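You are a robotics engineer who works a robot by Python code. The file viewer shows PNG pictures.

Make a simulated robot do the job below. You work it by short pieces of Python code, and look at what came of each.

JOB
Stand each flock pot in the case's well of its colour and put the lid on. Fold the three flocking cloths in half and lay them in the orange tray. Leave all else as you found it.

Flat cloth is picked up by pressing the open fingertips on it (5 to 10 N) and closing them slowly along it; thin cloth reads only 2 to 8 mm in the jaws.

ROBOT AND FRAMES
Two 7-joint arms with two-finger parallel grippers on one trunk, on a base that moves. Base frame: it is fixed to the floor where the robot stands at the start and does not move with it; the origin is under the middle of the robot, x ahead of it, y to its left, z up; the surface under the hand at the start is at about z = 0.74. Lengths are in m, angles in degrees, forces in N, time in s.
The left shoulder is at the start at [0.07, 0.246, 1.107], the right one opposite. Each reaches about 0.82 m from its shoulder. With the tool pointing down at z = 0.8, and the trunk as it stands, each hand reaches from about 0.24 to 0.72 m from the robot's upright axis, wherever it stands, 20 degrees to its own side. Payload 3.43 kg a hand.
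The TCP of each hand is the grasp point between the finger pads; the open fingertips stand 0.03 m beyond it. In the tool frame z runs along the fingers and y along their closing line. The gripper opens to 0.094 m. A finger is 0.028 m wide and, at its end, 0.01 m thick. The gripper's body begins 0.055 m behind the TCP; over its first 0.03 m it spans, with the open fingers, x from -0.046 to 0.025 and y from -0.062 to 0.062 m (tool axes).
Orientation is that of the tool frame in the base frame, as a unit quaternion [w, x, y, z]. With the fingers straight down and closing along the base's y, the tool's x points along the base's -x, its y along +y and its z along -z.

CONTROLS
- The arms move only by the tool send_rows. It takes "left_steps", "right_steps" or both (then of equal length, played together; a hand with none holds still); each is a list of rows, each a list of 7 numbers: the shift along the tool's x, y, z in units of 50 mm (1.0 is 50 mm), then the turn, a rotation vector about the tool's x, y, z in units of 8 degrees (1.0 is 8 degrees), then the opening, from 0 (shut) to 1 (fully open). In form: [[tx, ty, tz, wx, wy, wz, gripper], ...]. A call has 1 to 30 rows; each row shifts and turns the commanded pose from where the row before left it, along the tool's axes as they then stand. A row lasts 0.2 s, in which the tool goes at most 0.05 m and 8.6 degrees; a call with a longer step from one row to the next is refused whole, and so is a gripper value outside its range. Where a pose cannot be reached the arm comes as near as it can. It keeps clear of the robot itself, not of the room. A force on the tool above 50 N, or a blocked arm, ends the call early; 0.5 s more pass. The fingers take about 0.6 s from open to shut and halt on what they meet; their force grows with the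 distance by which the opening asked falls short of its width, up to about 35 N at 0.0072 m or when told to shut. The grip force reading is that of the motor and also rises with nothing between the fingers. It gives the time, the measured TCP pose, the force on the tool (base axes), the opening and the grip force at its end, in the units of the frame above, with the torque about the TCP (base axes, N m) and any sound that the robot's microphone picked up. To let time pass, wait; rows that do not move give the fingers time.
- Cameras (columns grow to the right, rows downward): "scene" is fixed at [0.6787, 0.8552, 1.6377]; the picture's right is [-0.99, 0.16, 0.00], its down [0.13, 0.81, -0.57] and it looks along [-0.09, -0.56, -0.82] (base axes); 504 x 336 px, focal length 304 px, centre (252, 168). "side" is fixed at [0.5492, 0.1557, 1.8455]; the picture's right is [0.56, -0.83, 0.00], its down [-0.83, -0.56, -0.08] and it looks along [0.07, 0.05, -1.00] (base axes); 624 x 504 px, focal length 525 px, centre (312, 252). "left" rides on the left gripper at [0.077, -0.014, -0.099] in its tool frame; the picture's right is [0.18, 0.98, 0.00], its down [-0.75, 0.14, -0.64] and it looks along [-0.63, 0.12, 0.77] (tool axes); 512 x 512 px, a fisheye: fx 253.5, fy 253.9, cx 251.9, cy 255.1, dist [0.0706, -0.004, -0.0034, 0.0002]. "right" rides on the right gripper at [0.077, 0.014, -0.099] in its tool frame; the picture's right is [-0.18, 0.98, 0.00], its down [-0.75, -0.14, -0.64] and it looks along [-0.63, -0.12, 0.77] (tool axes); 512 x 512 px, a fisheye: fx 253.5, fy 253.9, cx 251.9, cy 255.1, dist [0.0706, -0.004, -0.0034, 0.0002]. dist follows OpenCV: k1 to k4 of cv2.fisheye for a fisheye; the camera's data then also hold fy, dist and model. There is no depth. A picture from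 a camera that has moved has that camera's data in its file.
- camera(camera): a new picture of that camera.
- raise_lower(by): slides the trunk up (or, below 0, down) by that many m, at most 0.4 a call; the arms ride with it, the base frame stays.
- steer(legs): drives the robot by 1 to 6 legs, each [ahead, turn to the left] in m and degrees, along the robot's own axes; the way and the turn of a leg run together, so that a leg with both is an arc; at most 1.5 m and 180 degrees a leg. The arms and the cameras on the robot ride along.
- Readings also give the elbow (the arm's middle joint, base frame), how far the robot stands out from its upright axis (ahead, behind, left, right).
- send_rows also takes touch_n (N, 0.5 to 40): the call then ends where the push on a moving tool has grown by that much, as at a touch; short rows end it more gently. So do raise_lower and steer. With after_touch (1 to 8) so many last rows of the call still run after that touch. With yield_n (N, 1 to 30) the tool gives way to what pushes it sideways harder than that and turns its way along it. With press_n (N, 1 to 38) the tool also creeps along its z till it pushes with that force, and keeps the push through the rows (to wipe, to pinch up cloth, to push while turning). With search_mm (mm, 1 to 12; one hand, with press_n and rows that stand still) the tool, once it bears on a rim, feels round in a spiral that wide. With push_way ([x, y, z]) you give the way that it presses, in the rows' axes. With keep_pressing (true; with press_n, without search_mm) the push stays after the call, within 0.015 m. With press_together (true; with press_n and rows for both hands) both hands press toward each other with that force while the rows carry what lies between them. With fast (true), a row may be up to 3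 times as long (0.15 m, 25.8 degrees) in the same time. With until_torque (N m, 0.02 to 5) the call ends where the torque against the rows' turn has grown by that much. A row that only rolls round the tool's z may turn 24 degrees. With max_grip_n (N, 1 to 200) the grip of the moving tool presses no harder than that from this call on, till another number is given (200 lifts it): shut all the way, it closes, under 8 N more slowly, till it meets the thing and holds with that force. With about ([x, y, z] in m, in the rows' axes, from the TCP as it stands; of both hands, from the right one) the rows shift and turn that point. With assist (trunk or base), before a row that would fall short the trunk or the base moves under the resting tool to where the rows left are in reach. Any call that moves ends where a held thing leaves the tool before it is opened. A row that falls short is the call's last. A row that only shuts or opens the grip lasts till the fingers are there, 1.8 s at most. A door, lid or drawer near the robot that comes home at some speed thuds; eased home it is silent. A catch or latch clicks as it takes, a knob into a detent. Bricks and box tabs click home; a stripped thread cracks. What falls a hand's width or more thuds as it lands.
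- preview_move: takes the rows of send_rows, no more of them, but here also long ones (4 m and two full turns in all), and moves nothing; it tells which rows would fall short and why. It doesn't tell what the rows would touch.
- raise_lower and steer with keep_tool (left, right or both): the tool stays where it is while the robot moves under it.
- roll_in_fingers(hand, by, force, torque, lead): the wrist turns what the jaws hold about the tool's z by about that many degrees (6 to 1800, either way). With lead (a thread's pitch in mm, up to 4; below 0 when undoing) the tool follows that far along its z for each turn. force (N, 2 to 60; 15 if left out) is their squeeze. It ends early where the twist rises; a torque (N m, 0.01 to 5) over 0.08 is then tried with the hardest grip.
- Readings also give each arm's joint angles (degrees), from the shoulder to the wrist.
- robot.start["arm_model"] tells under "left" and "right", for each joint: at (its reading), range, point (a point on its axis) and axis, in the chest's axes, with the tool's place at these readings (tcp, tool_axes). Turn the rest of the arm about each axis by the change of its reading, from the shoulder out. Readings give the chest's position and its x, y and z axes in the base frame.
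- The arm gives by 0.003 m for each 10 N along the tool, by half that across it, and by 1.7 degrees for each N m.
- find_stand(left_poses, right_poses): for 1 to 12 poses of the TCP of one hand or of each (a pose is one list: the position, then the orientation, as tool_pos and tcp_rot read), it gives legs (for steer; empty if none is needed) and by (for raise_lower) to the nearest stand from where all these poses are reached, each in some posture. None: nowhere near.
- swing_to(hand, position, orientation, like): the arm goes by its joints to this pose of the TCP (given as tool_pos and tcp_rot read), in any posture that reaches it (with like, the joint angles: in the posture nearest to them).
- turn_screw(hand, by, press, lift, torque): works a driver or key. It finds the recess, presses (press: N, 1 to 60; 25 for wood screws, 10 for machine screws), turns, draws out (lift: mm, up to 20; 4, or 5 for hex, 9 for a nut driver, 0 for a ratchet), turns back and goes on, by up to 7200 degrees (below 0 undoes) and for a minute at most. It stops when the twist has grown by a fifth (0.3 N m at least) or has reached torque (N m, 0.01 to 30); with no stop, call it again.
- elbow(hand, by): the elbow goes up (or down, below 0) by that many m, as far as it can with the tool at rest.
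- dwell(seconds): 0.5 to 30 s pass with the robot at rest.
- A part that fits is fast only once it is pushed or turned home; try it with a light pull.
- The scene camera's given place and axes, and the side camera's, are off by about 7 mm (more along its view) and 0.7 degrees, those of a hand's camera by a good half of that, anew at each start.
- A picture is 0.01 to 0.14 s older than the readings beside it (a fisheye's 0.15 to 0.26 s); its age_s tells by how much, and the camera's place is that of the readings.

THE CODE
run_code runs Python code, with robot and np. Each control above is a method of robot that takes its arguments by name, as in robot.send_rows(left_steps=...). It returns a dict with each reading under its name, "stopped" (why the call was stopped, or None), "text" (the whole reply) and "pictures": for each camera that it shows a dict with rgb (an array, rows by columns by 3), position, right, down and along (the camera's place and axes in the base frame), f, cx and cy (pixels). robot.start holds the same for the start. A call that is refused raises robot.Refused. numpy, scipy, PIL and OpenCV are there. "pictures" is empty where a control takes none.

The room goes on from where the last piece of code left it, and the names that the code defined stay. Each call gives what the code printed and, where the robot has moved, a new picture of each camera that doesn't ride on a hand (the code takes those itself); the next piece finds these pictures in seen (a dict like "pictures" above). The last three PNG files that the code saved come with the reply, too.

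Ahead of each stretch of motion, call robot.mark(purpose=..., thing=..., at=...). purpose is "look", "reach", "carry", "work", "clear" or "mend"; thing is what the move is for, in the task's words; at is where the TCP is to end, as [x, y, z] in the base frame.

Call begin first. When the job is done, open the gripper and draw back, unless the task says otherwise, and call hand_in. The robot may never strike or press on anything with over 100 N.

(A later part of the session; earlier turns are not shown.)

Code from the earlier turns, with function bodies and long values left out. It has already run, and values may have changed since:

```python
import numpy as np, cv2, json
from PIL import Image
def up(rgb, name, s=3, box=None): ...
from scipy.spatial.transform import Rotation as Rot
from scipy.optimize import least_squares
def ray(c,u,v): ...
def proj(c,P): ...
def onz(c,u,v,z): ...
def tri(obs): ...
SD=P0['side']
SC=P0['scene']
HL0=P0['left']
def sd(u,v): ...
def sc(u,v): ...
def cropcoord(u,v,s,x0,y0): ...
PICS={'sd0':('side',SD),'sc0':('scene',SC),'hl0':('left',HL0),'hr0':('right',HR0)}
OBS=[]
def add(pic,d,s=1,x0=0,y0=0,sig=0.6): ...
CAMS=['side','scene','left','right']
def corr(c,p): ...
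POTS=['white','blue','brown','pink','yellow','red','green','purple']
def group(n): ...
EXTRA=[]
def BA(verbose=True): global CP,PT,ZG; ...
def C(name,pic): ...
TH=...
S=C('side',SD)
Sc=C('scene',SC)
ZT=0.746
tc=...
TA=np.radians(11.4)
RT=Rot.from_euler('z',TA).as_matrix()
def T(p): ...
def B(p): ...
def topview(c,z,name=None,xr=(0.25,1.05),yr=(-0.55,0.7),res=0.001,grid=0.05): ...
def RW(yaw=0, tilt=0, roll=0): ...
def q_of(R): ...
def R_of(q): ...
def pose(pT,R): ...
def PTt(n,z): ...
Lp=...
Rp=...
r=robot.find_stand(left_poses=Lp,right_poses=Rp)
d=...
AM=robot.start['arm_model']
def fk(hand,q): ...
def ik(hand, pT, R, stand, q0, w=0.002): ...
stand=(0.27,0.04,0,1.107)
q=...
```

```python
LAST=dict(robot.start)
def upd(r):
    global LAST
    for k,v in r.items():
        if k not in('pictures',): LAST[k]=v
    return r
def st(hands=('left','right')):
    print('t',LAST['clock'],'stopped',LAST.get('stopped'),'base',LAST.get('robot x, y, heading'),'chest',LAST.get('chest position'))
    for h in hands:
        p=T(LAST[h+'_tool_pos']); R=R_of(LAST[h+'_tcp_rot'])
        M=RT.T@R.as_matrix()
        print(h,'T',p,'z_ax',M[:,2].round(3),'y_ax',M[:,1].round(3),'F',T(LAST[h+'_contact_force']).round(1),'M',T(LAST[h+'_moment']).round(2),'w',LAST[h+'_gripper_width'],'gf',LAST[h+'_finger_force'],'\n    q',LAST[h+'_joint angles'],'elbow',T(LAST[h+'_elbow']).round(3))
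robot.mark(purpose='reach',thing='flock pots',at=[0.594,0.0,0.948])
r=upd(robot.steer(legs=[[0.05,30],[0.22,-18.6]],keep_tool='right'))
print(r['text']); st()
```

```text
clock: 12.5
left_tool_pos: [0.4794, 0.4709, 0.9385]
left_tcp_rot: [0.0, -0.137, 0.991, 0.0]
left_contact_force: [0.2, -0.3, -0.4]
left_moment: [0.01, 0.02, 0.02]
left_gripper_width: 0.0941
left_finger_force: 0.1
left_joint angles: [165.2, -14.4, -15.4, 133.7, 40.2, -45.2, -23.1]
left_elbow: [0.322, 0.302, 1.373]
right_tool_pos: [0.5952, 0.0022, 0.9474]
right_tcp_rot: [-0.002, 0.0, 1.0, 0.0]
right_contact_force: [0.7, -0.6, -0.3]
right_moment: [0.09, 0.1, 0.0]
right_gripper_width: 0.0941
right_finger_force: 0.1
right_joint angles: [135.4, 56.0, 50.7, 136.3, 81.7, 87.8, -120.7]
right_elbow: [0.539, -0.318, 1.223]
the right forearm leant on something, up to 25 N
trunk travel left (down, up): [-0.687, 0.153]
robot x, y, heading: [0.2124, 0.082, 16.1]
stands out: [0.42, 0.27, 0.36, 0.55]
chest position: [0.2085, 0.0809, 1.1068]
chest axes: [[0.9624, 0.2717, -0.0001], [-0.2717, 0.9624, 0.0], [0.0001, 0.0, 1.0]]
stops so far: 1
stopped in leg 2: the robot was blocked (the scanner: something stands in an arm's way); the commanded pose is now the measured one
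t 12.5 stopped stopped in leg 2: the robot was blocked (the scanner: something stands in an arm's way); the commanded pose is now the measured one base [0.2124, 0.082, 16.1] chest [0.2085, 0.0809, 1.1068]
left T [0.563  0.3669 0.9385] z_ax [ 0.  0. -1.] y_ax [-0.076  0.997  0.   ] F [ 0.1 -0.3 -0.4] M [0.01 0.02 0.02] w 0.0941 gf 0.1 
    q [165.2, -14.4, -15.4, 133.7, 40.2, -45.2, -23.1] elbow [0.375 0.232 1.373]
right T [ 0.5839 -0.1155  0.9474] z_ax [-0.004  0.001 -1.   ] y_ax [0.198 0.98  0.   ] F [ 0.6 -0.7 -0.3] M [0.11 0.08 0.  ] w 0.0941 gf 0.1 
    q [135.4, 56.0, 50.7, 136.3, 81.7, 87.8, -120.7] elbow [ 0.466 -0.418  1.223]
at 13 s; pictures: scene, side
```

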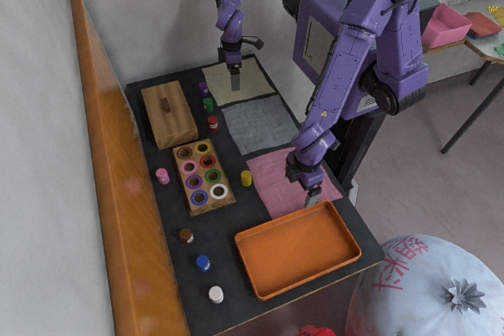

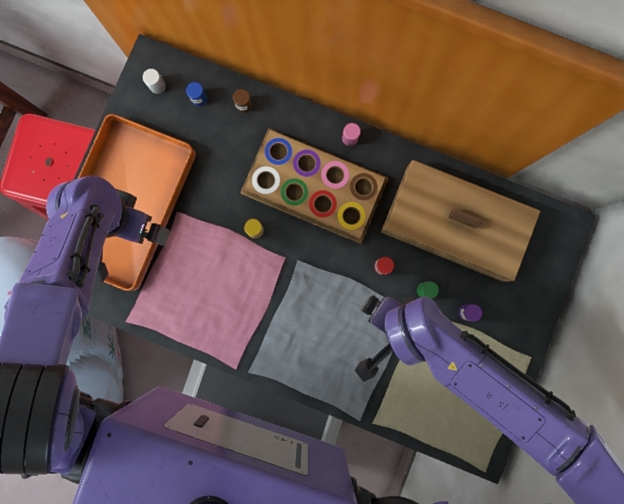

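```python
def stand_now():
    c=T(LAST['chest position']); ax=np.array(LAST['chest axes'])[0]
    return (c[0],c[1],np.degrees(np.arctan2(ax[1],ax[0])-TA),c[2])
print(stand_now())
def selfmotion(hand,pT,R,stand,q,n=14,step=8,sign=1):
    q=np.array(q,float); out=[]
    prev=None
    for i in range(n):
        J=[]
        p0,R0,_=fk(hand,q)
        for j in range(7):
            dq=q.copy(); dq[j]+=0.01
            p,Rm,_=fk(hand,dq); J.append(np.r_[p-p0,Rot.from_matrix(Rm@R0.T).as_rotvec()]/0.01)
        v=np.linalg.svd(np.array(J).T)[2][-1]
        if prev is None:
            v*=sign*np.sign(fk(hand,q+v)[2][3][2]-fk(hand,q)[2][3][2])
        elif v@prev<0: v=-v
        prev=v
        q,e,P=ik(hand,pT,R,stand,q+step*v); out.append((q,e,P))
        print(q.round(0),round(e,3),P[3].round(3))
    return out
_=selfmotion('right',T(LAST['right_tool_pos']),R_of(LAST['right_tcp_rot']),stand_now(),LAST['right_joint angles'],n=14,step=12)
```

```text
(np.float64(0.22037701874530033), np.float64(0.038092382557849504), np.float64(4.365171590665797), np.float64(1.1068000000000002))
[ 142.   53.   44.  136.   87.   83. -120.] 0.0 [ 0.461 -0.409  1.244]
[ 147.   49.   39.  136.   92.   77. -120.] 0.0 [ 0.454 -0.397  1.267]
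[ 152.   44.   34.  136.   98.   71. -121.] 0.0 [ 0.447 -0.381  1.29 ]
[ 156.   39.   29.  136.  105.   66. -122.] 0.0 [ 0.439 -0.363  1.312]
[ 160.   33.   26.  136.  112.   60. -124.] 0.0 [ 0.43  -0.342  1.332]
[ 163.   28.   23.  136.  120.   55. -128.] 0.0 [ 0.421 -0.319  1.349]
[ 165.   22.   20.  136.  128.   51. -132.] 0.0 [ 0.412 -0.295  1.363]
[ 167.   17.   18.  136.  137.   48. -137.] 0.0 [ 0.403 -0.271  1.373]
[ 169.   12.   17.  136.  145.   45. -143.] 0.0 [ 0.395 -0.247  1.381]
[ 170.    8.   16.  136.  151.   44. -148.] 0.0 [ 0.389 -0.23   1.385]
[ 170.    8.   16.  136.  151.   44. -148.] 0.0 [ 0.389 -0.23   1.385]
[ 170.    8.   16.  136.  151.   44. -148.] 0.0 [ 0.389 -0.23   1.385]
[ 170.    8.   16.  136.  151.   44. -148.] 0.0 [ 0.389 -0.23   1.385]
[ 170.    8.   16.  136.  151.   44. -148.] 0.0 [ 0.389 -0.23   1.385]
at 13 s; pictures: none, as the robot has not moved
```

```python
robot.mark(purpose='mend',thing='right elbow off the wall',at=LAST['right_tool_pos'])
r=upd(robot.elbow(hand='right',by=0.13)); print(r['text'][-300:]); st()
def snap(h,key=None):
    p=robot.camera(camera=h)['pictures'][h]
    if key: PICS[key]=(h,p)
    return p
a=snap('left','hl1'); b=snap('right','hr1')
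up(np.hstack([a['rgb'],b['rgb']]),'a.png',1.5)
```

```text
ow: [0.475, -0.229, 1.349]
trunk travel left (down, up): [-0.687, 0.153]
robot x, y, heading: [0.2125, 0.082, 16.1]
stands out: [0.42, 0.27, 0.36, 0.44]
chest position: [0.2079, 0.0817, 1.1062]
chest axes: [[0.9624, 0.2717, 0.0002], [-0.2717, 0.9624, -0.0009], [-0.0005, 0.0008, 1.0]]
stops so far: 1
t 13.9 stopped None base [0.2125, 0.082, 16.1] chest [0.2079, 0.0817, 1.1062]
left T [0.5627 0.3676 0.9383] z_ax [ 0.  0. -1.] y_ax [-0.076  0.997  0.   ] F [ 0.2 -0.1 -0.2] M [-0.03  0.02  0.01] w 0.0941 gf 0.1 
    q [165.3, -14.5, -15.4, 133.7, 40.2, -45.3, -23.0] elbow [0.375 0.232 1.372]
right T [ 0.5837 -0.1145  0.9475] z_ax [ 0.  0. -1.] y_ax [0.2  0.98 0.  ] F [ 0.  -0.3  0.9] M [ 0.05  0.01 -0.01] w 0.0941 gf 0.2 
    q [163.1, 27.6, 22.9, 136.3, 120.2, 55.2, -127.6] elbow [ 0.42  -0.318  1.349]
at 14 s; pictures: scene, side, a.png
```

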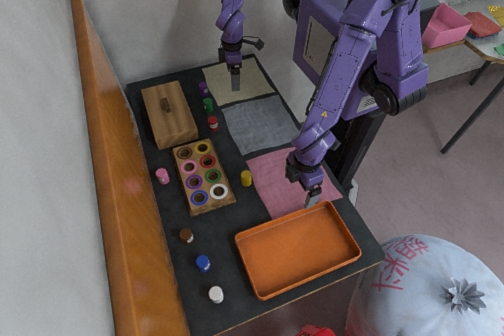

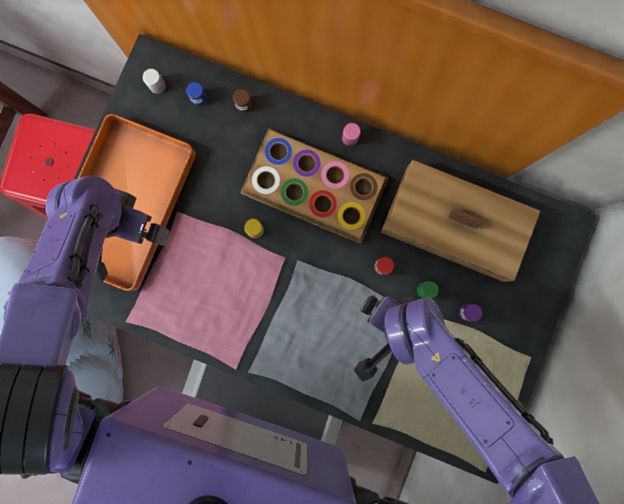

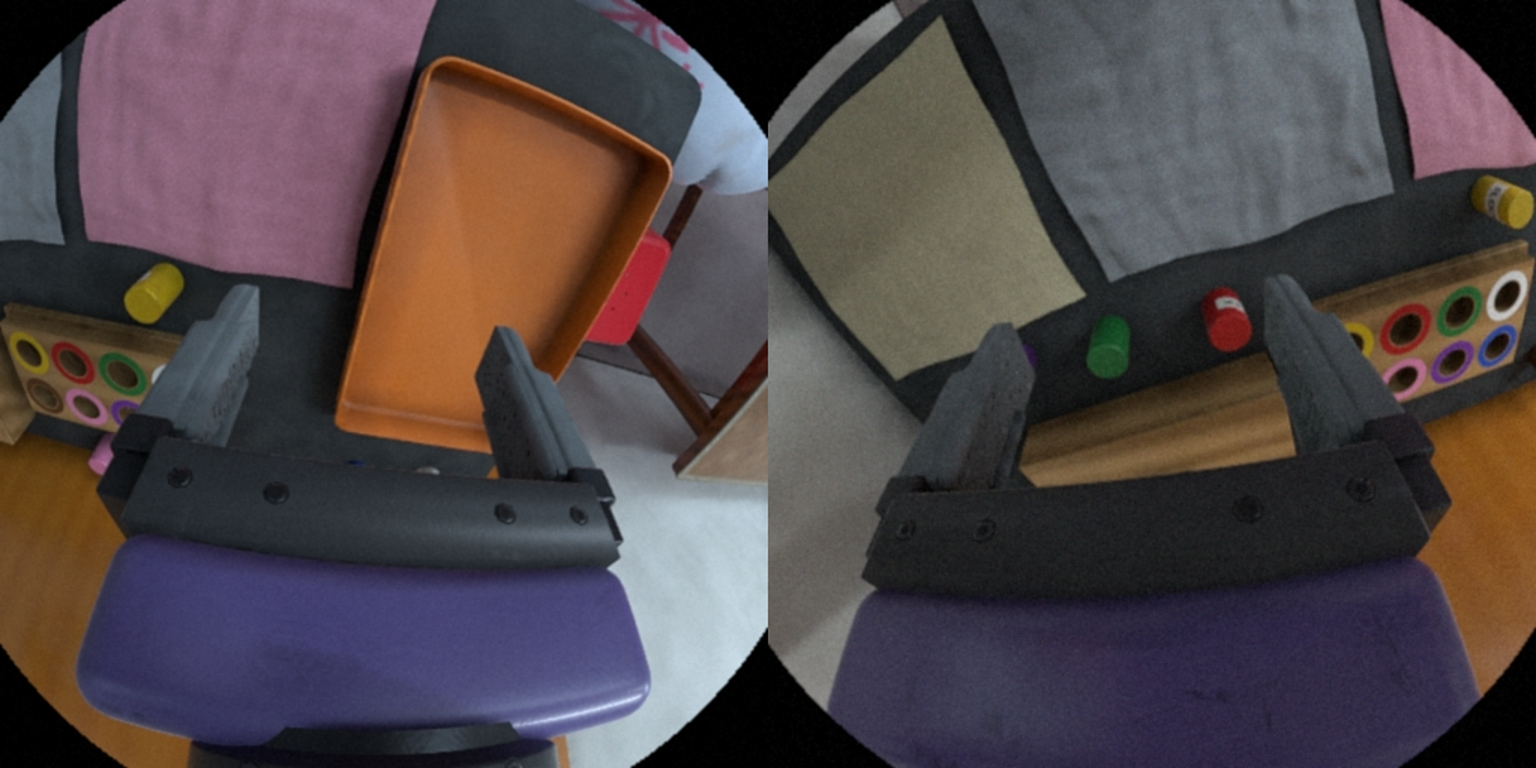

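```python
from scipy.spatial.transform import Slerp
CMD={}
def sync(h): CMD[h]=[T(LAST[h+'_tool_pos']),R_of(LAST[h+'_tcp_rot']),CMD[h][2] if h in CMD else 1.0]
sync('left');sync('right')
def zT(R): return T(R.as_matrix()[:,2])
def dense(start,wps,blend=0.03,n=60):
    # wps: list of (pT,R,grip); None keeps the one before. returns dense P,Rs,G
    W=[start]
    for w in wps:
        w=list(w)+[None]*(3-len(w))
        W.append([np.array(w[0],float) if w[0] is not None else W[-1][0], w[1] if w[1] is not None else W[-1][1], w[2] if w[2] is not None else W[-1][2]])
    P=[w[0] for w in W]; K=len(W)-1
    L=[max(np.linalg.norm(P[i+1]-P[i]),1e-6) for i in range(K)]
    bl=blend if np.ndim(blend) else [blend]*(K-1)
    sl=Slerp(np.arange(K+1),Rot.concatenate([w[1] for w in W]))
    us=np.linspace(0,K,K*n+1); out=[]
    for u in us:
        i=min(int(u),K-1); f=u-i; p=P[i]+(P[i+1]-P[i])*f
        for j in (i,i+1):
            if 0<j<K and bl[j-1]>0:
                a=min(bl[j-1]/L[j-1],1 if j==1 else .5)*.999; b=min(bl[j-1]/L[j],1 if j==K-1 else .5)*.999
                if j-a<u<j+b:
                    t=(u-(j-a))/a*.5 if u<j else .5+(u-j)/b*.5
                    A=P[j]+(P[j-1]-P[j])*a; Bq=P[j]+(P[j+1]-P[j])*b
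                    p=(1-t)**2*A+2*t*(1-t)*P[j]+t*t*Bq
        out.append(p)
    return np.array(out),sl(us),np.interp(us,np.arange(K+1),[w[2] for w in W])
def timing(paths,v=0.042,w=7.5,acc=0.35,nmin=1,vend=0.0):
    c=0
    for P,Rs,G in paths:
        c=np.maximum(c,np.maximum(np.linalg.norm(np.diff(P,axis=0),axis=1)/v,np.degrees((Rs[:-1].inv()*Rs[1:]).magnitude())/w))
    c=np.maximum(c,1e-5); s=np.r_[0,np.cumsum(c)]; sm=(s[:-1]+s[1:])/2
    vel=np.minimum(1,np.minimum(np.sqrt(2*acc*sm+.01),np.sqrt(2*acc*(s[-1]-sm)+.01+vend**2)))
    t=np.r_[0,np.cumsum(c/vel)]; N=max(nmin,int(np.ceil(t[-1])))
    return np.interp(np.linspace(0,t[-1],N+1),t,np.arange(len(t)))
def sample(path,idx):
    P,Rs,G=path; k=np.arange(len(P))
    return np.stack([np.interp(idx,k,P[:,i]) for i in range(3)],1),Slerp(k,Rs)(np.clip(idx,0,k[-1])),np.interp(idx,k,G)
def torows(P,Rs,G):
    rows=[]
    for i in range(len(P)-1):
        d=Rs[i].inv().apply(B(P[i+1]-P[i]))/0.05; w=np.degrees((Rs[i].inv()*Rs[i+1]).as_rotvec())/8
        rows.append([float(x) for x in (*d,*w,np.clip(G[i+1],0,1))])
    return rows
def plan(d,blend=0.03,**kw):
    paths={h:dense(CMD[h],w,blend) for h,w in d.items()}
    if len({len(p[0]) for p in paths.values()})==1:
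        idx=timing(list(paths.values()),**kw); return {h:sample(p,idx) for h,p in paths.items()}
    ids={h:timing([p],**kw) for h,p in paths.items()}; N=max(len(i) for i in ids.values())-1
    kw['nmin']=N
    return {h:sample(p,timing([p],**kw)) for h,p in paths.items()}
def run(S,hold=0,**opt):
    rows={h:torows(*s) for h,s in S.items()}
    for h in rows: rows[h]+= [[0,0,0,0,0,0,rows[h][-1][6]]]*hold
    N=len(next(iter(rows.values())))
    for a in range(0,N,30):
        r=upd(robot.send_rows(**{h+'_steps':v[a:a+30] for h,v in rows.items()},**opt))
        if r['stopped']:
            for h in S: CMD[h][2]=float(S[h][2][min(a+30,len(S[h][2])-1)]); sync(h)
            print('STOPPED',r['stopped']); extra(r); return r
    for h,s in S.items(): CMD[h]=[s[0][-1],s[1][-1],float(s[2][-1])]
    extra(r); return r
KNOWN=('clock','left_','right_','trunk travel','robot x','stands out','chest','stops so far')
def extra(r):
    for l in r['text'].split('\n'):
        if not l.startswith(KNOWN): print('  >',l)
def go(d,blend=0.03,hold=0,v=0.042,w=7.5,acc=0.35,nmin=1,vend=0.,**opt):
    return run(plan(d,blend,v=v,w=w,acc=acc,nmin=nmin,vend=vend),hold,**opt)
def prev(d,blend=0.03,**kw):
    S=plan(d,blend,**kw); rows={h+'_steps':torows(*s)[:30] for h,s in S.items()}
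    r=robot.preview_move(**rows); print(len(next(iter(S.values()))[0])-1,'rows;',r['text']); return r
def mark(p,t,pT): robot.mark(purpose=p,thing=t,at=[float(x) for x in B(pT)])
def err(h):
    return (T(LAST[h+'_tool_pos'])-CMD[h][0])*1000, T(np.degrees((R_of(LAST[h+'_tcp_rot'])*CMD[h][1].inv()).as_rotvec()))
R20=RW(0,20)
def tcpG(G,R): return np.array(G,float)-0.023*zT(R)
tgt=tcpG(PTt('red',ZG['pot']+0.045),R20)
prev({'right':[(tgt,R20,0.65)]})
mark('reach','red flock pot',tgt)
go({'right':[(tgt,R20,0.65)]}); st(['right']); print(err('right'))
b=snap('right','hr2'); up(b['rgb'],'a.png',3,(0,0,512,400))
```

```text
6 rows; every row is in reach
  > right joints allow a turn about the tool's z of: [310.0, -80.0]
t 15.6 stopped None base [0.2124, 0.082, 16.1] chest [0.2085, 0.0806, 1.1064]
right T [ 0.6761 -0.0828  0.8594] z_ax [ 0.335  0.005 -0.942] y_ax [-0.003  1.     0.004] F [-0.4 -1.  -0.9] M [ 0.14 -0.09  0.07] w 0.061 gf 0.1 
    q [148.1, -2.2, 16.9, 127.2, 96.7, 15.3, -88.2] elbow [ 0.483 -0.169  1.337]
(array([-0.5442, -1.3814, -0.7807]), array([0.216 , 0.4096, 0.1751]))
at 16 s; pictures: scene, side, a.png
```

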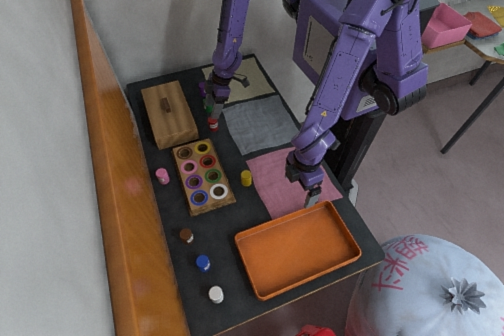

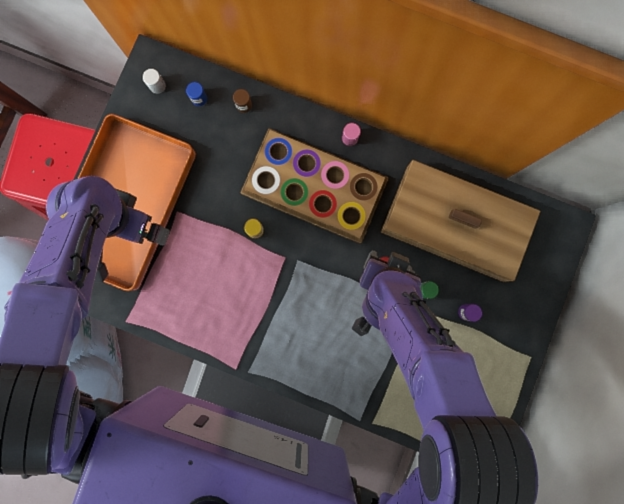

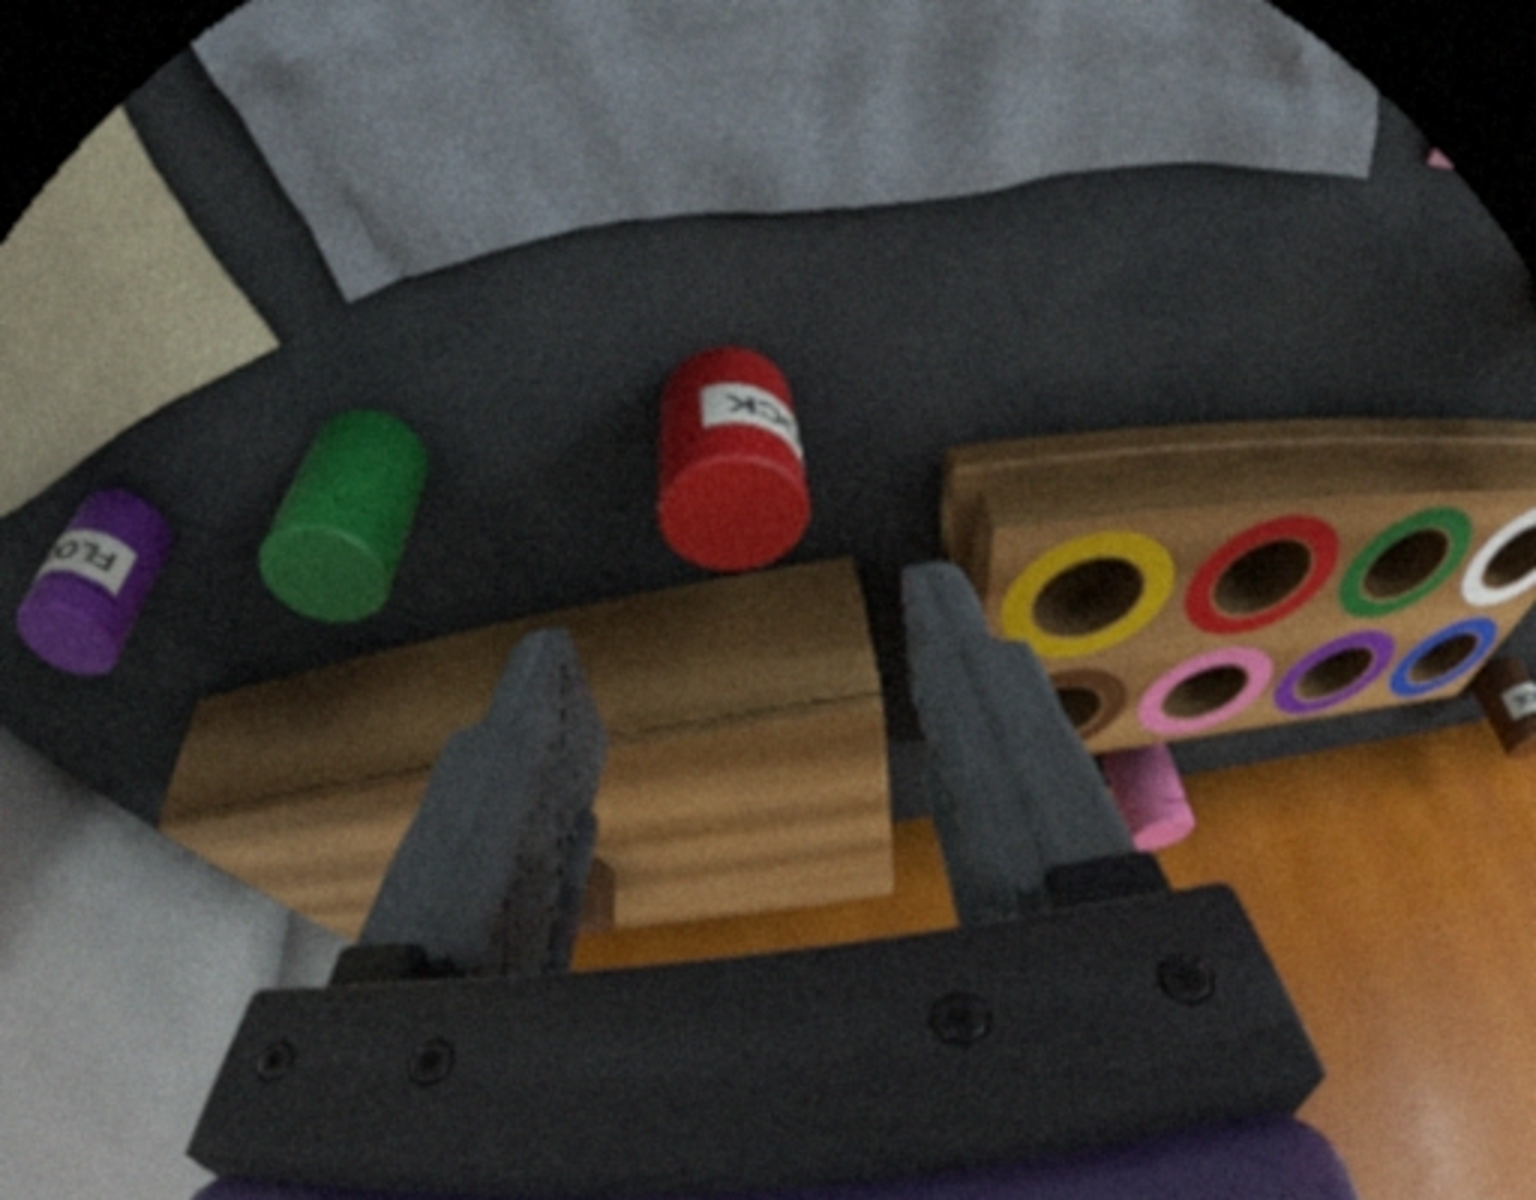

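```python
from scipy.ndimage import map_coordinates, gaussian_filter
def prep(c):
    if '_g' not in c: c['_g']=gaussian_filter(np.asarray(c['rgb'],float),(0.7,0.7,0))
    return c['_g']
def samp(g,uv): return np.stack([map_coordinates(g[...,k],[uv[...,1],uv[...,0]],order=1,mode='nearest') for k in range(3)],-1)
def edges(c,uv,n,rng=3.,thr=4.):
    g=prep(c); t=np.arange(-rng,rng+.01,.25); tg=np.stack([-n[:,1],n[:,0]],1)
    gr=0
    for o in(-1,0,1):
        Q=uv[:,None]+t[None,:,None]*n[:,None]+o*tg[:,None]
        gr=gr+(samp(g,Q+.5*n[:,None])-samp(g,Q-.5*n[:,None]))/3
    m=np.linalg.norm(gr,axis=-1); k=m.argmax(1); i=np.arange(len(k))
    ok=(k>0)&(k<len(t)-1)&(m[i,k]>thr)&(uv.min(1)>3)&(uv[:,0]<g.shape[1]-4)&(uv[:,1]<g.shape[0]-4)
    wgt=np.clip(m-0.7*m[i,k][:,None],0,None)*(np.abs(t[None]-t[k][:,None])<1.3)
    off=(wgt*t).sum(1)/np.maximum(wgt.sum(1),1e-9)
    return uv+off[:,None]*n,ok
def circ(p,r,N=60):
    a=np.arange(N)*2*np.pi/N; return np.array(p)+r*np.stack([np.cos(a),np.sin(a),0*a],1)
def normals(uv):
    t=np.roll(uv,-1,0)-np.roll(uv,1,0); t/=np.linalg.norm(t,axis=1)[:,None]; return np.stack([t[:,1],-t[:,0]],1)
def fitring(c,p,r=0.0282,rngs=(4,2.5,1.5)):
    x=np.array([p[0],p[1],r]); z=p[2]
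    for rng in rngs:
        uv=proj(c,circ([x[0],x[1],z],x[2])); n=normals(uv); e,ok=edges(c,uv,n,rng)
        if ok.sum()<20: return None
        s=least_squares(lambda y:np.r_[((proj(c,circ([y[0],y[1],z],y[2]))-e)*n).sum(1)[ok],(y[2]-r)/.001],x,loss='cauchy',f_scale=.4,x_scale=.001); x=s.x
    good=np.abs(s.fun[:-1])<.7
    return np.array([x[0],x[1],z]),x[2],good.sum()/60,e[ok][good]
def cylpts(p,r,h,rb=None,axis=None,N=48):
    a=np.arange(N)*2*np.pi/N; rb=rb or r
    u=np.stack([np.cos(a),np.sin(a),0*a],1)
    Q=np.vstack([r*u,rb*u+[0,0,-h]])
    if axis is not None: Q=Rot.from_rotvec([axis[0],axis[1],0]).apply(Q)
    return np.array(p)+Q
def hullsamp(c,Q):
    uv=proj(c,Q); idx=cv2.convexHull(uv.astype(np.float32),returnPoints=False)[:,0]
    I=[];J=[];F=[]
    for a,b in zip(idx,np.roll(idx,-1)):
        m=max(1,int(np.linalg.norm(uv[a]-uv[b])/2.5))
        for k in range(m): I.append(a);J.append(b);F.append((k+.5)/m)
    I,J,F=np.array(I),np.array(J),np.array(F)[:,None]
    t=uv[J]-uv[I]; t/=np.linalg.norm(t,axis=1)[:,None]
    return (lambda Q:proj(c,Q[I]*(1-F)+Q[J]*F)),np.stack([t[:,1],-t[:,0]],1)
PR,PH=0.017,0.048
def fitpot(c,p,free=False,rngs=(7,4,2.5,1.5),mask=None):
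    x=np.array([p[0],p[1],p[2],PR,PH]); x0=x.copy()
    sg=np.array([1,1,.0001,.003,.01]) if free is True else np.array([1,1,.0001,.0003,.0003]) if not free else np.array(free)
    for rng in rngs:
        fn,n=hullsamp(c,cylpts(x[:3],x[3],x[4])); uv=fn(cylpts(x[:3],x[3],x[4])); e,ok=edges(c,uv,n,rng,thr=3)
        if mask is not None: ok&=mask(uv)
        s=least_squares(lambda y:np.r_[((fn(cylpts(y[:3],y[3],y[4]))-e)*n).sum(1)[ok],(y-x0)/sg],x,loss='cauchy',f_scale=rng/4,x_scale=.001); x=s.x
    good=np.abs(s.fun[:-5])<.8
    return x[:3],x[3:],good.sum()/len(uv),e[ok][good]
def show(c,name,curves=(),dots=(),s=3,box=None):
    box=box or (0,0,c['rgb'].shape[1],c['rgb'].shape[0])
    im=np.array(Image.fromarray(np.asarray(c['rgb']).astype(np.uint8)).crop(box).resize((int((box[2]-box[0])*s),int((box[3]-box[1])*s)),Image.BICUBIC))
    f=lambda uv:((np.asarray(uv)-box[:2]+.5)*s-.5)
    for Q in curves: cv2.polylines(im,[np.round(f(proj(c,Q))*16).astype(np.int32)],True,(0,255,255),1,cv2.LINE_AA,4)
    for D in dots:
        for u in f(D): cv2.circle(im,tuple(int(a) for a in np.round(u)),1,(255,255,0),-1)
    if name: Image.fromarray(im).save(name)
    return im
def CC(k): return C(*PICS[k])
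add('hr2',{'tanFL':(281,345),'greyFR':(349,302),'greyFL':(1369,178),'lidFL':(893,891),'lidNL':(881,692)},3,0,0,0.8)
add('sd0',{'lidNL':(177,612)},7,360,140,1.0)
WELLS=['w_'+n for n in POTS]
def addrings(k,names=WELLS,minq=.6,sig=.25,rngs=(4,2.5,1.5)):
    global OBS
    c=CC(k); D=[]
    for n in names:
        f=fitring(c,PT[n],rngs=rngs)
        if f is None: continue
        print(k,n,((T(f[0]-PT[n]))*1000).round(1)[:2],round(f[1]*1000,1),round(f[2],2))
        if f[2]>minq:
            OBS=[o for o in OBS if o[:2]!=(k,n)]; OBS.append((k,n,*proj(c,f[0]),sig)); D.append(f[3])
    return D
c=CC('hr2')
D=addrings('hr2',['w_yellow','w_red','w_green','w_pink','w_purple','w_blue'])
for n in ['red','green','purple']:
    f=fitpot(c,PT[n],free=True); print(n,T(f[0]-PT[n])*1000,f[1],f[2]); D.append(f[3])
show(c,'a.png',[circ(PT[n],0.0282) for n in WELLS]+[circ(PT[n],0.017) for n in POTS],D,3,(0,0,512,400));
```

```text
hr2 w_yellow [ 0.  -1.8] 28.8 0.93
hr2 w_red [ 0.4 -1.7] 28.6 1.0
hr2 w_green [ 0.9 -1.4] 28.4 0.95
hr2 w_pink [ 0.9 -1.8] 29.0 0.88
hr2 w_purple [ 1.  -1.6] 28.4 0.92
hr2 w_blue [ 1.3 -1.1] 28.2 0.82
red [-1.1437 -1.0534 -0.    ] [0.017  0.0461] 0.9736842105263158
green [-0.9852 -1.4686 -0.    ] [0.0169 0.0471] 1.0
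purple [-1.5219 -1.236  -0.    ] [0.017  0.0471] 0.9753086419753086
at 16 s; pictures: a.png
```

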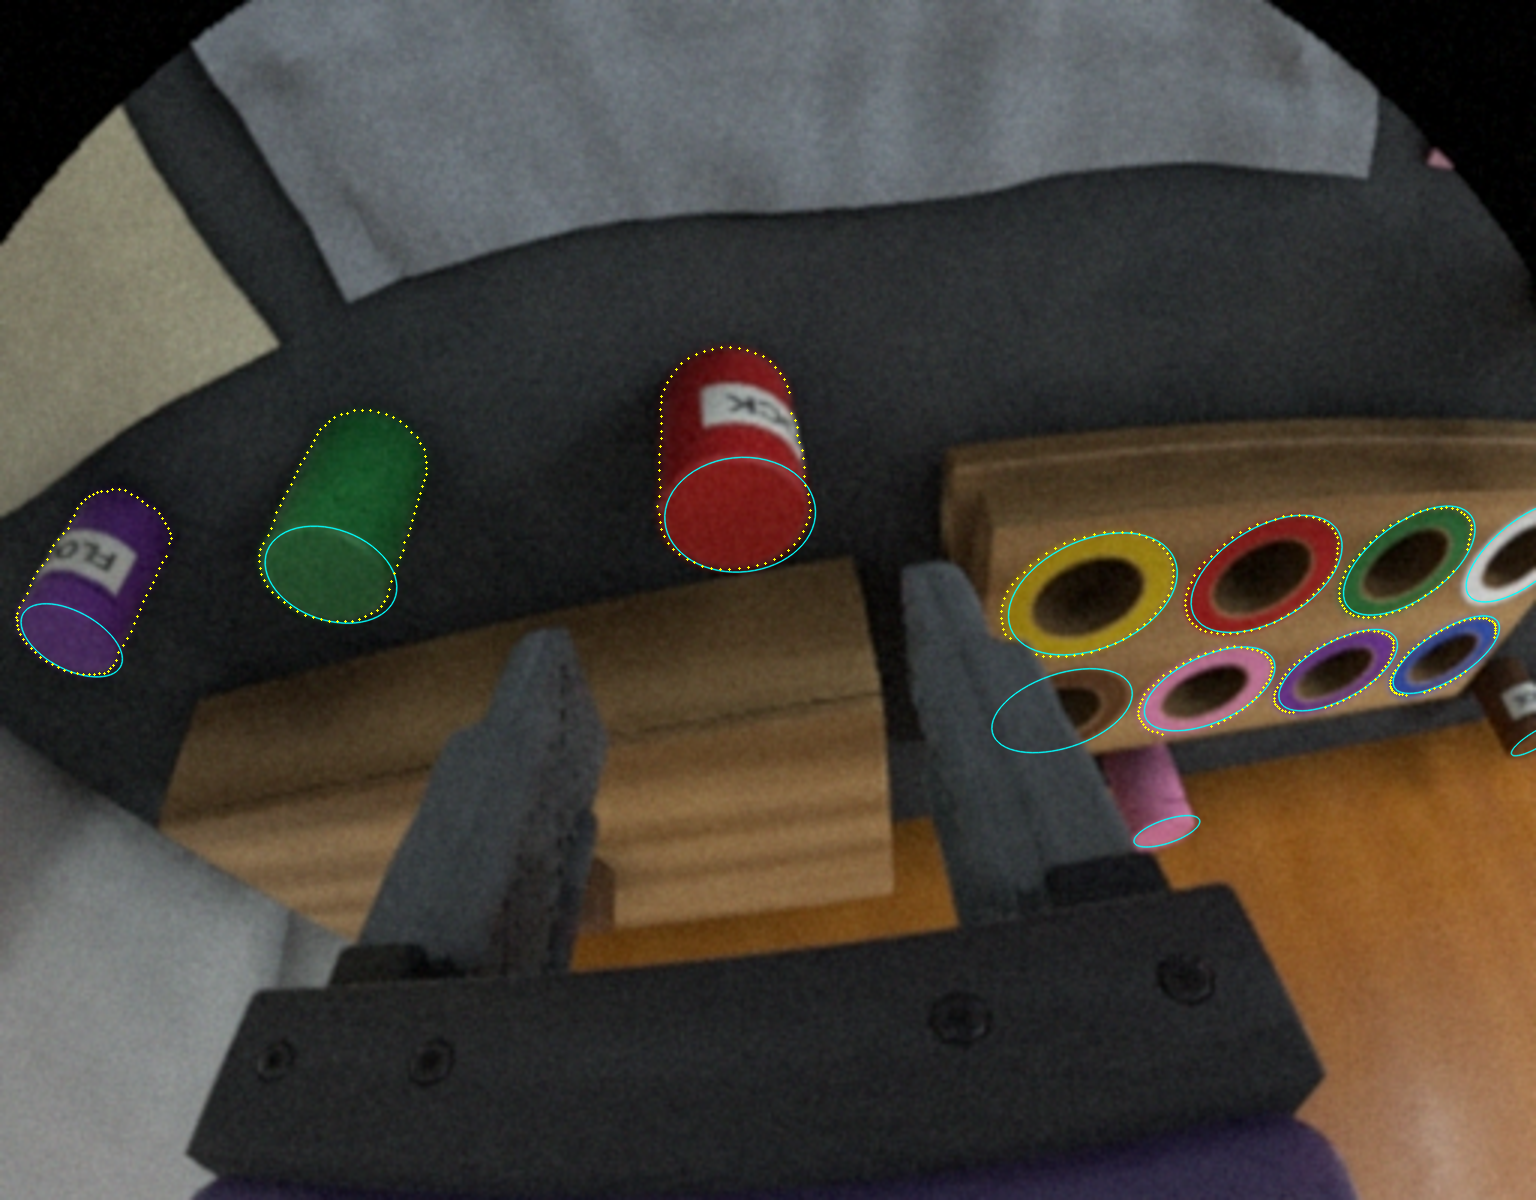

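```python
def incam_tool(c,pos,q):
    R=R_of(q).inv(); d=dict(c); d.pop('_g',None)
    d['position']=R.apply(np.array(c['position'])-np.array(pos))
    for k in('right','down','along'): d[k]=R.apply(c[k])
    return d
PICS['tl']=('left',incam_tool(HL0,robot.start['left_tool_pos'],robot.start['left_tcp_rot']))
PICS['tr']=('right',incam_tool(PICS['hr2'][1],LAST['right_tool_pos'],LAST['right_tcp_rot']))
for k in('tl','tr'): print({a:PICS[k][1][a] for a in('position','right','down','along')})
add('tl',{'g_s1':(360,775),'g_s2':(552,805),'g_s3':(1010,846),'g_s4':(1158,849)},3,0,60,0.5)
add('tr',{'g_s1':(275,1058),'g_s2':(431,1060),'g_s3':(961,1018),'g_s4':(1187,978)},3,0,0,0.5)
add('tl',{'g_fa':(516,393),'g_fb':(993,473)},3,0,60,0.8)
add('hr0',{},3)
add('tr',{'g_fa':(489,647),'g_fb':(995,555)},3,0,0,0.8)
add('tr',{'g_fc':(568,630),'g_fd':(903,568)},3,0,0,0.8)
INIT={'g_s1':[.025,-.05,-.06],'g_s2':[.025,-.03,-.06],'g_s3':[.025,.03,-.06],'g_s4':[.025,.05,-.06],'g_fa':[.014,-.047,.03],'g_fb':[.014,.047,.03],'g_fc':[.014,-.03,.03],'g_fd':[.014,.03,.03]}
def gsym(cp,zg,pt):
    m=np.array([1,-1,1]); r=[]
    for a,b in(('g_s1','g_s4'),('g_s2','g_s3'),('g_fa','g_fb'),('g_fc','g_fd')): r+=list((pt[a]-pt[b]*m)/.0001)
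    r+=list((pt['g_s1']-pt['g_s2'])[[0,2]]/.0001)+list((pt['g_fa']-pt['g_fc'])[[0,2]]/.0001)
    r+=[(pt['g_fb'][1]-pt['g_fd'][1]-(.0941-.061)/2)/.0002,(pt['g_fb'][1]-.047)/.0007,(pt['g_fb'][0]-.0135)/.001,(pt['g_fb'][2]-.0297)/.001]
    return r
def grid(cp,zg,pt):
    a=[pt['w_'+n] for n in('blue','purple','pink','brown')]; b=[pt['w_'+n] for n in('white','green','red','yellow')]
    u=(a[3]-a[0]+b[3]-b[0])/6; v=(sum(a)-sum(b))/4; o=(sum(a)+sum(b))/8; r=[]
    for i in range(4): r+=list((a[i]-o-(i-1.5)*u-v/2)[:2]/.0001)+list((b[i]-o-(i-1.5)*u+v/2)[:2]/.0001)
    return r+[u@v/np.linalg.norm(u)/.0001]
EXTRA[:]=[gsym,grid]
# per-picture pose slack for hand cameras (arm reckoning ~0.7 mm)
def BA(verbose=1):
    global CP,PT,ZG,PO
    names=sorted({o[1] for o in OBS}); G=['well','pot','cloth','lid']
    hp=[k for k in PICS if k[0]=='h' and any(o[0]==k for o in OBS)]
    x0=[np.concatenate([CP[c] for c in CAMS]),np.array([ZG[g] for g in G])]
    for n in names:
        if n in PT: x0.append(PT[n])
        elif n in INIT: x0.append(INIT[n])
        else:
            o=[o for o in OBS if o[1]==n][0]; x0.append(onz(PICS[o[0]][1],o[2],o[3],ZG.get(group(n),.78)))
    n0=28+3*len(names); x0.append(np.zeros(6*len(hp))); x0=np.concatenate(x0)
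    def un(x):
        return {c:x[6*i:6*i+6] for i,c in enumerate(CAMS)},dict(zip(G,x[24:28])),{n:x[28+3*i:31+3*i] for i,n in enumerate(names)},{k:x[n0+6*i:n0+6*i+6] for i,k in enumerate(hp)}
    by={}
    for o in OBS: by.setdefault(o[0],[]).append(o)
    order=[o for k in by for o in by[k]]
    UV={k:np.array([o[2:4] for o in v]) for k,v in by.items()}; SG={k:np.array([[o[4]] for o in v]) for k,v in by.items()}
    def f(x):
        cp,zg,pt,po=un(x); r=[]
        for k,v in by.items():
            c=corr(PICS[k][1],cp[PICS[k][0]]+po.get(k,0))
            r+=list(((proj(c,np.array([pt[o[1]] for o in v]))-UV[k])/SG[k]).ravel())
        for c in CAMS:
            k=1 if c in('side','scene') else .55
            r+=list(cp[c][:3]/(np.array([.004,.004,.007])*k))+list(cp[c][3:]/(np.radians(.5)*k))
        for k in hp: r+=list(po[k][:3]/.0005)+list(po[k][3:]/np.radians(.07))
        for n in names:
            g=group(n)
            if g: r.append((pt[n][2]-zg[g])/(0.001 if g=='cloth' else .0002))
        for e in EXTRA: r+=list(e(cp,zg,pt))
        return np.array(r)
    s=least_squares(f,x0,loss='soft_l1',f_scale=2,x_scale=0.01,max_nfev=25)
    old=PT; CP,ZG,new,PO=un(s.x); PT={**old,**new}
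    sg=np.sqrt(np.diag(np.linalg.inv(s.jac.T@s.jac)))
    print('cost',round(s.cost,1),len(s.fun),{k:round(float(v),4) for k,v in ZG.items()},sg[24:28])
    for c in CAMS: print(c,(CP[c][:3]*1000).round(1),np.degrees(CP[c][3:]).round(2))
    for k in hp: print(k,(PO[k][:3]*1000).round(1),np.degrees(PO[k][3:]).round(2))
    if verbose:
        for i,n in enumerate(names):
            if verbose>1 or group(n) in('pot','well','lid'): print(n,T(PT[n]) if n[:2]!='g_' else PT[n],sg[28+3*i:31+3*i])
    for i,o in enumerate(order):
        e=s.fun[2*i:2*i+2]
        if np.hypot(*e)>2.5: print('  big',o[:2],(e*o[4]).round(1))
PH=0.047
def addpots(k,names,sig=.35,minq=.7,**kw):
    global OBS
    c=CC(k); D=[]
    for n in names:
        f=fitpot(c,PT[n],**kw); print(k,n,(T(f[0]-PT[n])*1000).round(1)[:2],f[1],round(f[2],2))
        if f[2]>minq:
            OBS=[o for o in OBS if o[:2]!=(k,n)]; OBS.append((k,n,*proj(c,f[0]),sig)); D.append(f[3])
    return D
addpots('hr2',['red','green','purple'],free=True)
addpots('hr0',['red','green','yellow'],free=True,rngs=(3,2,1.5))
addpots('hl1',['yellow'],free=True)
addrings('hr0',['w_red','w_green','w_white','w_purple','w_blue'],rngs=(2,1.5,1.5))
addrings('hl1',['w_yellow','w_red','w_green','w_pink','w_brown'],rngs=(3,2,1.5))
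addrings('sd0',rngs=(1.5,1.5),sig=.15); addrings('sc0',rngs=(1.2,1.2),sig=.2)
BA(2)
```

```text
{'position': array([ 0.0769, -0.0151, -0.0992]), 'right': array([ 0.1842,  0.9829, -0.0004]), 'down': array([-0.7552,  0.1411, -0.6402]), 'along': array([-0.6292,  0.1182,  0.7682])}
{'position': array([ 0.0775,  0.0152, -0.0996]), 'right': array([-0.1852,  0.9827,  0.001 ]), 'down': array([-0.7546, -0.1415, -0.6407]), 'along': array([-0.6297, -0.1194,  0.7677])}
hr2 red [-1.1 -1.1] [0.017  0.0461] 0.97
hr2 green [-1.  -1.5] [0.0169 0.0471] 1.0
hr2 purple [-1.5 -1.2] [0.017  0.0471] 0.98
hr0 red [-0.5  0.1] [0.0172 0.0467] 0.97
hr0 green [-0.2 -0.7] [0.0171 0.0464] 1.0
hr0 yellow [0.3 0.9] [0.0173 0.0467] 0.79
hl1 yellow [2.4 0.7] [0.017  0.0467] 1.0
hr0 w_red [ 0.6 -0.1] 28.3 1.0
hr0 w_green [0.8 0.4] 28.3 0.95
hr0 w_white [0.9 0.8] 29.0 1.0
hr0 w_purple [0.7 0.1] 28.4 0.95
hr0 w_blue [0.9 0.5] 28.2 0.93
hl1 w_yellow [8.4 2.5] 34.3 0.55
hl1 w_red [2. 1.] 28.0 1.0
hl1 w_green [2.  0.6] 28.1 1.0
hl1 w_pink [1.5 1.1] 28.7 0.83
hl1 w_brown [1.1 1.6] 27.9 0.88
sd0 w_white [-0.   0.3] 28.8 1.0
sd0 w_blue [-0.1  0.4] 28.2 1.0
sd0 w_brown [-0.1  0.1] 28.3 1.0
sd0 w_pink [0.1 0.3] 28.8 1.0
sd0 w_yellow [-0.1  0.2] 28.6 0.95
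sd0 w_red [0.  0.2] 28.2 1.0
sd0 w_green [0.1 0.2] 28.2 1.0
sd0 w_purple [-0.1  0.3] 28.3 1.0
sc0 w_white [ 0.1 -0.6] 28.9 1.0
sc0 w_blue [-0.  -0.3] 28.2 1.0
sc0 w_brown [-0.1 -0.7] 28.1 0.85
sc0 w_pink [ 0.8 -0.8] 29.0 0.87
sc0 w_yellow [ 0.1 -0.8] 29.1 0.73
sc0 w_red [ 0.4 -1. ] 28.0 0.9
sc0 w_green [ 0.5 -1. ] 28.2 0.88
sc0 w_purple [ 0.  -0.8] 28.1 0.93
cost 48.9 343 {'well': 0.7704, 'pot': 0.7893, 'cloth': 0.7447, 'lid': 0.7999} [0.0016 0.0016 0.0019 0.0019]
side [ 7.3  2.3 -0.5] [ 0.11  0.39 -0.18]
scene [-1.2  6.9 -4.5] [-0.52  0.6   0.23]
left [ 1.7 -1.8 -6.1] [-0.18  0.13  0.15]
right [ 1.  -1.   5.1] [-0.04  0.26  0.17]
hl0 [-0.1  0.1  0.2] [0.   0.01 0.  ]
hr0 [-0.2  0.5 -0.1] [-0.05 -0.03  0.07]
hl1 [ 0.1  0.  -0. ] [-0.   -0.01 -0.  ]
hr2 [ 0.3 -0.5 -0.2] [ 0.03  0.07 -0.04]
blue [0.8682 0.4192 0.7892] [0.0018 0.0016 0.0016]
brown [0.8927 0.3245 0.7892] [0.0018 0.0016 0.0016]
g_fa [ 0.0131 -0.0481  0.0286] [0.0009 0.0005 0.0011]
g_fb [0.0132 0.0481 0.0286] [0.0009 0.0005 0.0011]
g_fc [ 0.0131 -0.0315  0.0286] [0.0009 0.0005 0.0011]
g_fd [0.0131 0.0315 0.0286] [0.0009 0.0005 0.0011]
g_s1 [ 0.0241 -0.0396 -0.0658] [0.0012 0.0008 0.0013]
g_s2 [ 0.0241 -0.0217 -0.0658] [0.0012 0.0004 0.0013]
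g_s3 [ 0.0241  0.0217 -0.0658] [0.0012 0.0004 0.0013]
g_s4 [ 0.0241  0.0396 -0.0658] [0.0012 0.0008 0.0013]
green [ 0.6758 -0.1844  0.7893] [0.0015 0.0007 0.0016]
greyFL [0.63   0.0882 0.7481] [0.0013 0.0008 0.0018]
greyFR [ 0.6293 -0.1633  0.7455] [0.0016 0.0009 0.0021]
greyNL [0.3776 0.0902 0.7445] [0.0014 0.0009 0.0021]
greyNR [ 0.3761 -0.1612  0.7447] [0.0016 0.0013 0.0021]
lidFL [ 0.9062 -0.0517  0.7999] [0.0019 0.001  0.0019]
lidFR [ 0.9084 -0.3294  0.7999] [0.0021 0.0014 0.0019]
lidNL [ 0.7505 -0.0529  0.7999] [0.0023 0.001  0.0019]
lidNR [ 0.7572 -0.3309  0.7999] [0.0018 0.0013 0.0019]
pink [0.9164 0.086  0.7893] [0.0018 0.001  0.0016]
pinkFL [0.6252 0.3611 0.7447] [0.0017 0.0015 0.0021]
pinkFR [0.6252 0.1128 0.7438] [0.0014 0.0008 0.0019]
pinkNL [0.3736 0.3665 0.7447] [0.0015 0.0013 0.0021]
pinkNR [0.3731 0.1162 0.7442] [0.0014 0.0009 0.0021]
purple [ 0.6668 -0.2816  0.7893] [0.0016 0.0011 0.0016]
red [ 0.6866 -0.0822  0.7892] [0.0014 0.0005 0.0016]
tanFL [ 0.6331 -0.1873  0.7443] [0.0016 0.001  0.002 ]
tanFR [ 0.6323 -0.4392  0.7444] [0.0019 0.0018 0.0021]
tanNL [ 0.3807 -0.1837  0.7443] [0.0015 0.0011 0.0021]
tanNR [ 0.3802 -0.4346  0.7447] [0.003  0.0046 0.0021]
w_blue [0.8228 0.2116 0.7704] [0.0015 0.0009 0.0016]
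w_brown [0.8229 0.0191 0.7703] [0.0015 0.0007 0.0016]
w_green [0.7567 0.1474 0.7704] [0.0014 0.0007 0.0016]
w_pink [0.8229 0.0832 0.7704] [0.0015 0.0007 0.0016]
w_purple [0.8228 0.1474 0.7704] [0.0015 0.0008 0.0016]
w_red [0.7567 0.0832 0.7704] [0.0014 0.0006 0.0016]
w_white [0.7566 0.2116 0.7704] [0.0014 0.0008 0.0016]
w_yellow [0.7567 0.019  0.7704] [0.0014 0.0006 0.0016]
white [0.8609 0.5129 0.7893] [0.0019 0.0017 0.0016]
yellow [0.6539 0.1946 0.7893] [0.0013 0.0007 0.0016]
  big ('sd0', 'lidNL') [-0.7  2.6]
at 16 s; pictures: none, as the robot has not moved
```

```python
def potG(n): return PTt(n,ZG['pot']-0.007)
sync('right')
tgt=tcpG(potG('red'),R20)
mark('reach','red flock pot',tgt)
go({'right':[(tgt,R20,0.58)]},v=0.025)
st(['right']); print(err('right'))
b=snap('right','hr3')
def grip(h,g,n=1,**opt):
    r=upd(robot.send_rows(**{h+'_steps':[[0,0,0,0,0,0,g]]*n},**opt)); CMD[h][2]=g; extra(r)
    if r['stopped']: print('STOPPED',r['stopped']); sync(h)
    return r
grip('right',0.0,max_grip_n=12); st(['right'])
b2=snap('right','hr4')
c=CC('hr3'); i1=show(c,None,[circ(PT[n],0.0282) for n in WELLS]+[circ(PT[n],0.017) for n in POTS],[],2,(60,0,512,360))
c=CC('hr4'); i2=show(c,None,[circ(PT[n],0.0282) for n in WELLS]+[circ(PT[n],0.017) for n in POTS],[],2,(60,0,512,360))
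Image.fromarray(np.hstack([i1,i2])).save('a.png')
```

```text
> right joints allow a turn about the tool's z of: [350.0, -70.0]
t 16.9 stopped None base [0.2125, 0.082, 16.1] chest [0.2084, 0.081, 1.1062]
right T [ 0.6793 -0.0815  0.8046] z_ax [ 0.344  0.002 -0.939] y_ax [-0.003  1.     0.001] F [-0.2 -0.9 -0.8] M [ 0.14 -0.08  0.06] w 0.055 gf 0.0 
    q [136.7, -3.0, 16.1, 123.4, 64.0, 18.0, -58.4] elbow [ 0.525 -0.162  1.297]
(array([0.5716, 0.6851, 0.7252]), array([ 0.0476, -0.1407,  0.1453]))
  > right joints allow a turn about the tool's z of: [350.0, -70.0]
t 18.8 stopped None base [0.2125, 0.082, 16.1] chest [0.2084, 0.0811, 1.1062]
right T [ 0.6794 -0.0818  0.8041] z_ax [ 0.344 -0.001 -0.939] y_ax [-0.     1.    -0.001] F [ 0.8 -0.6 -0.8] M [0.17 0.01 0.06] w 0.0329 gf 9.5 
    q [136.6, -3.0, 16.0, 123.3, 64.1, 18.0, -58.3] elbow [ 0.525 -0.162  1.296]
at 19 s; pictures: scene, side, a.png
```

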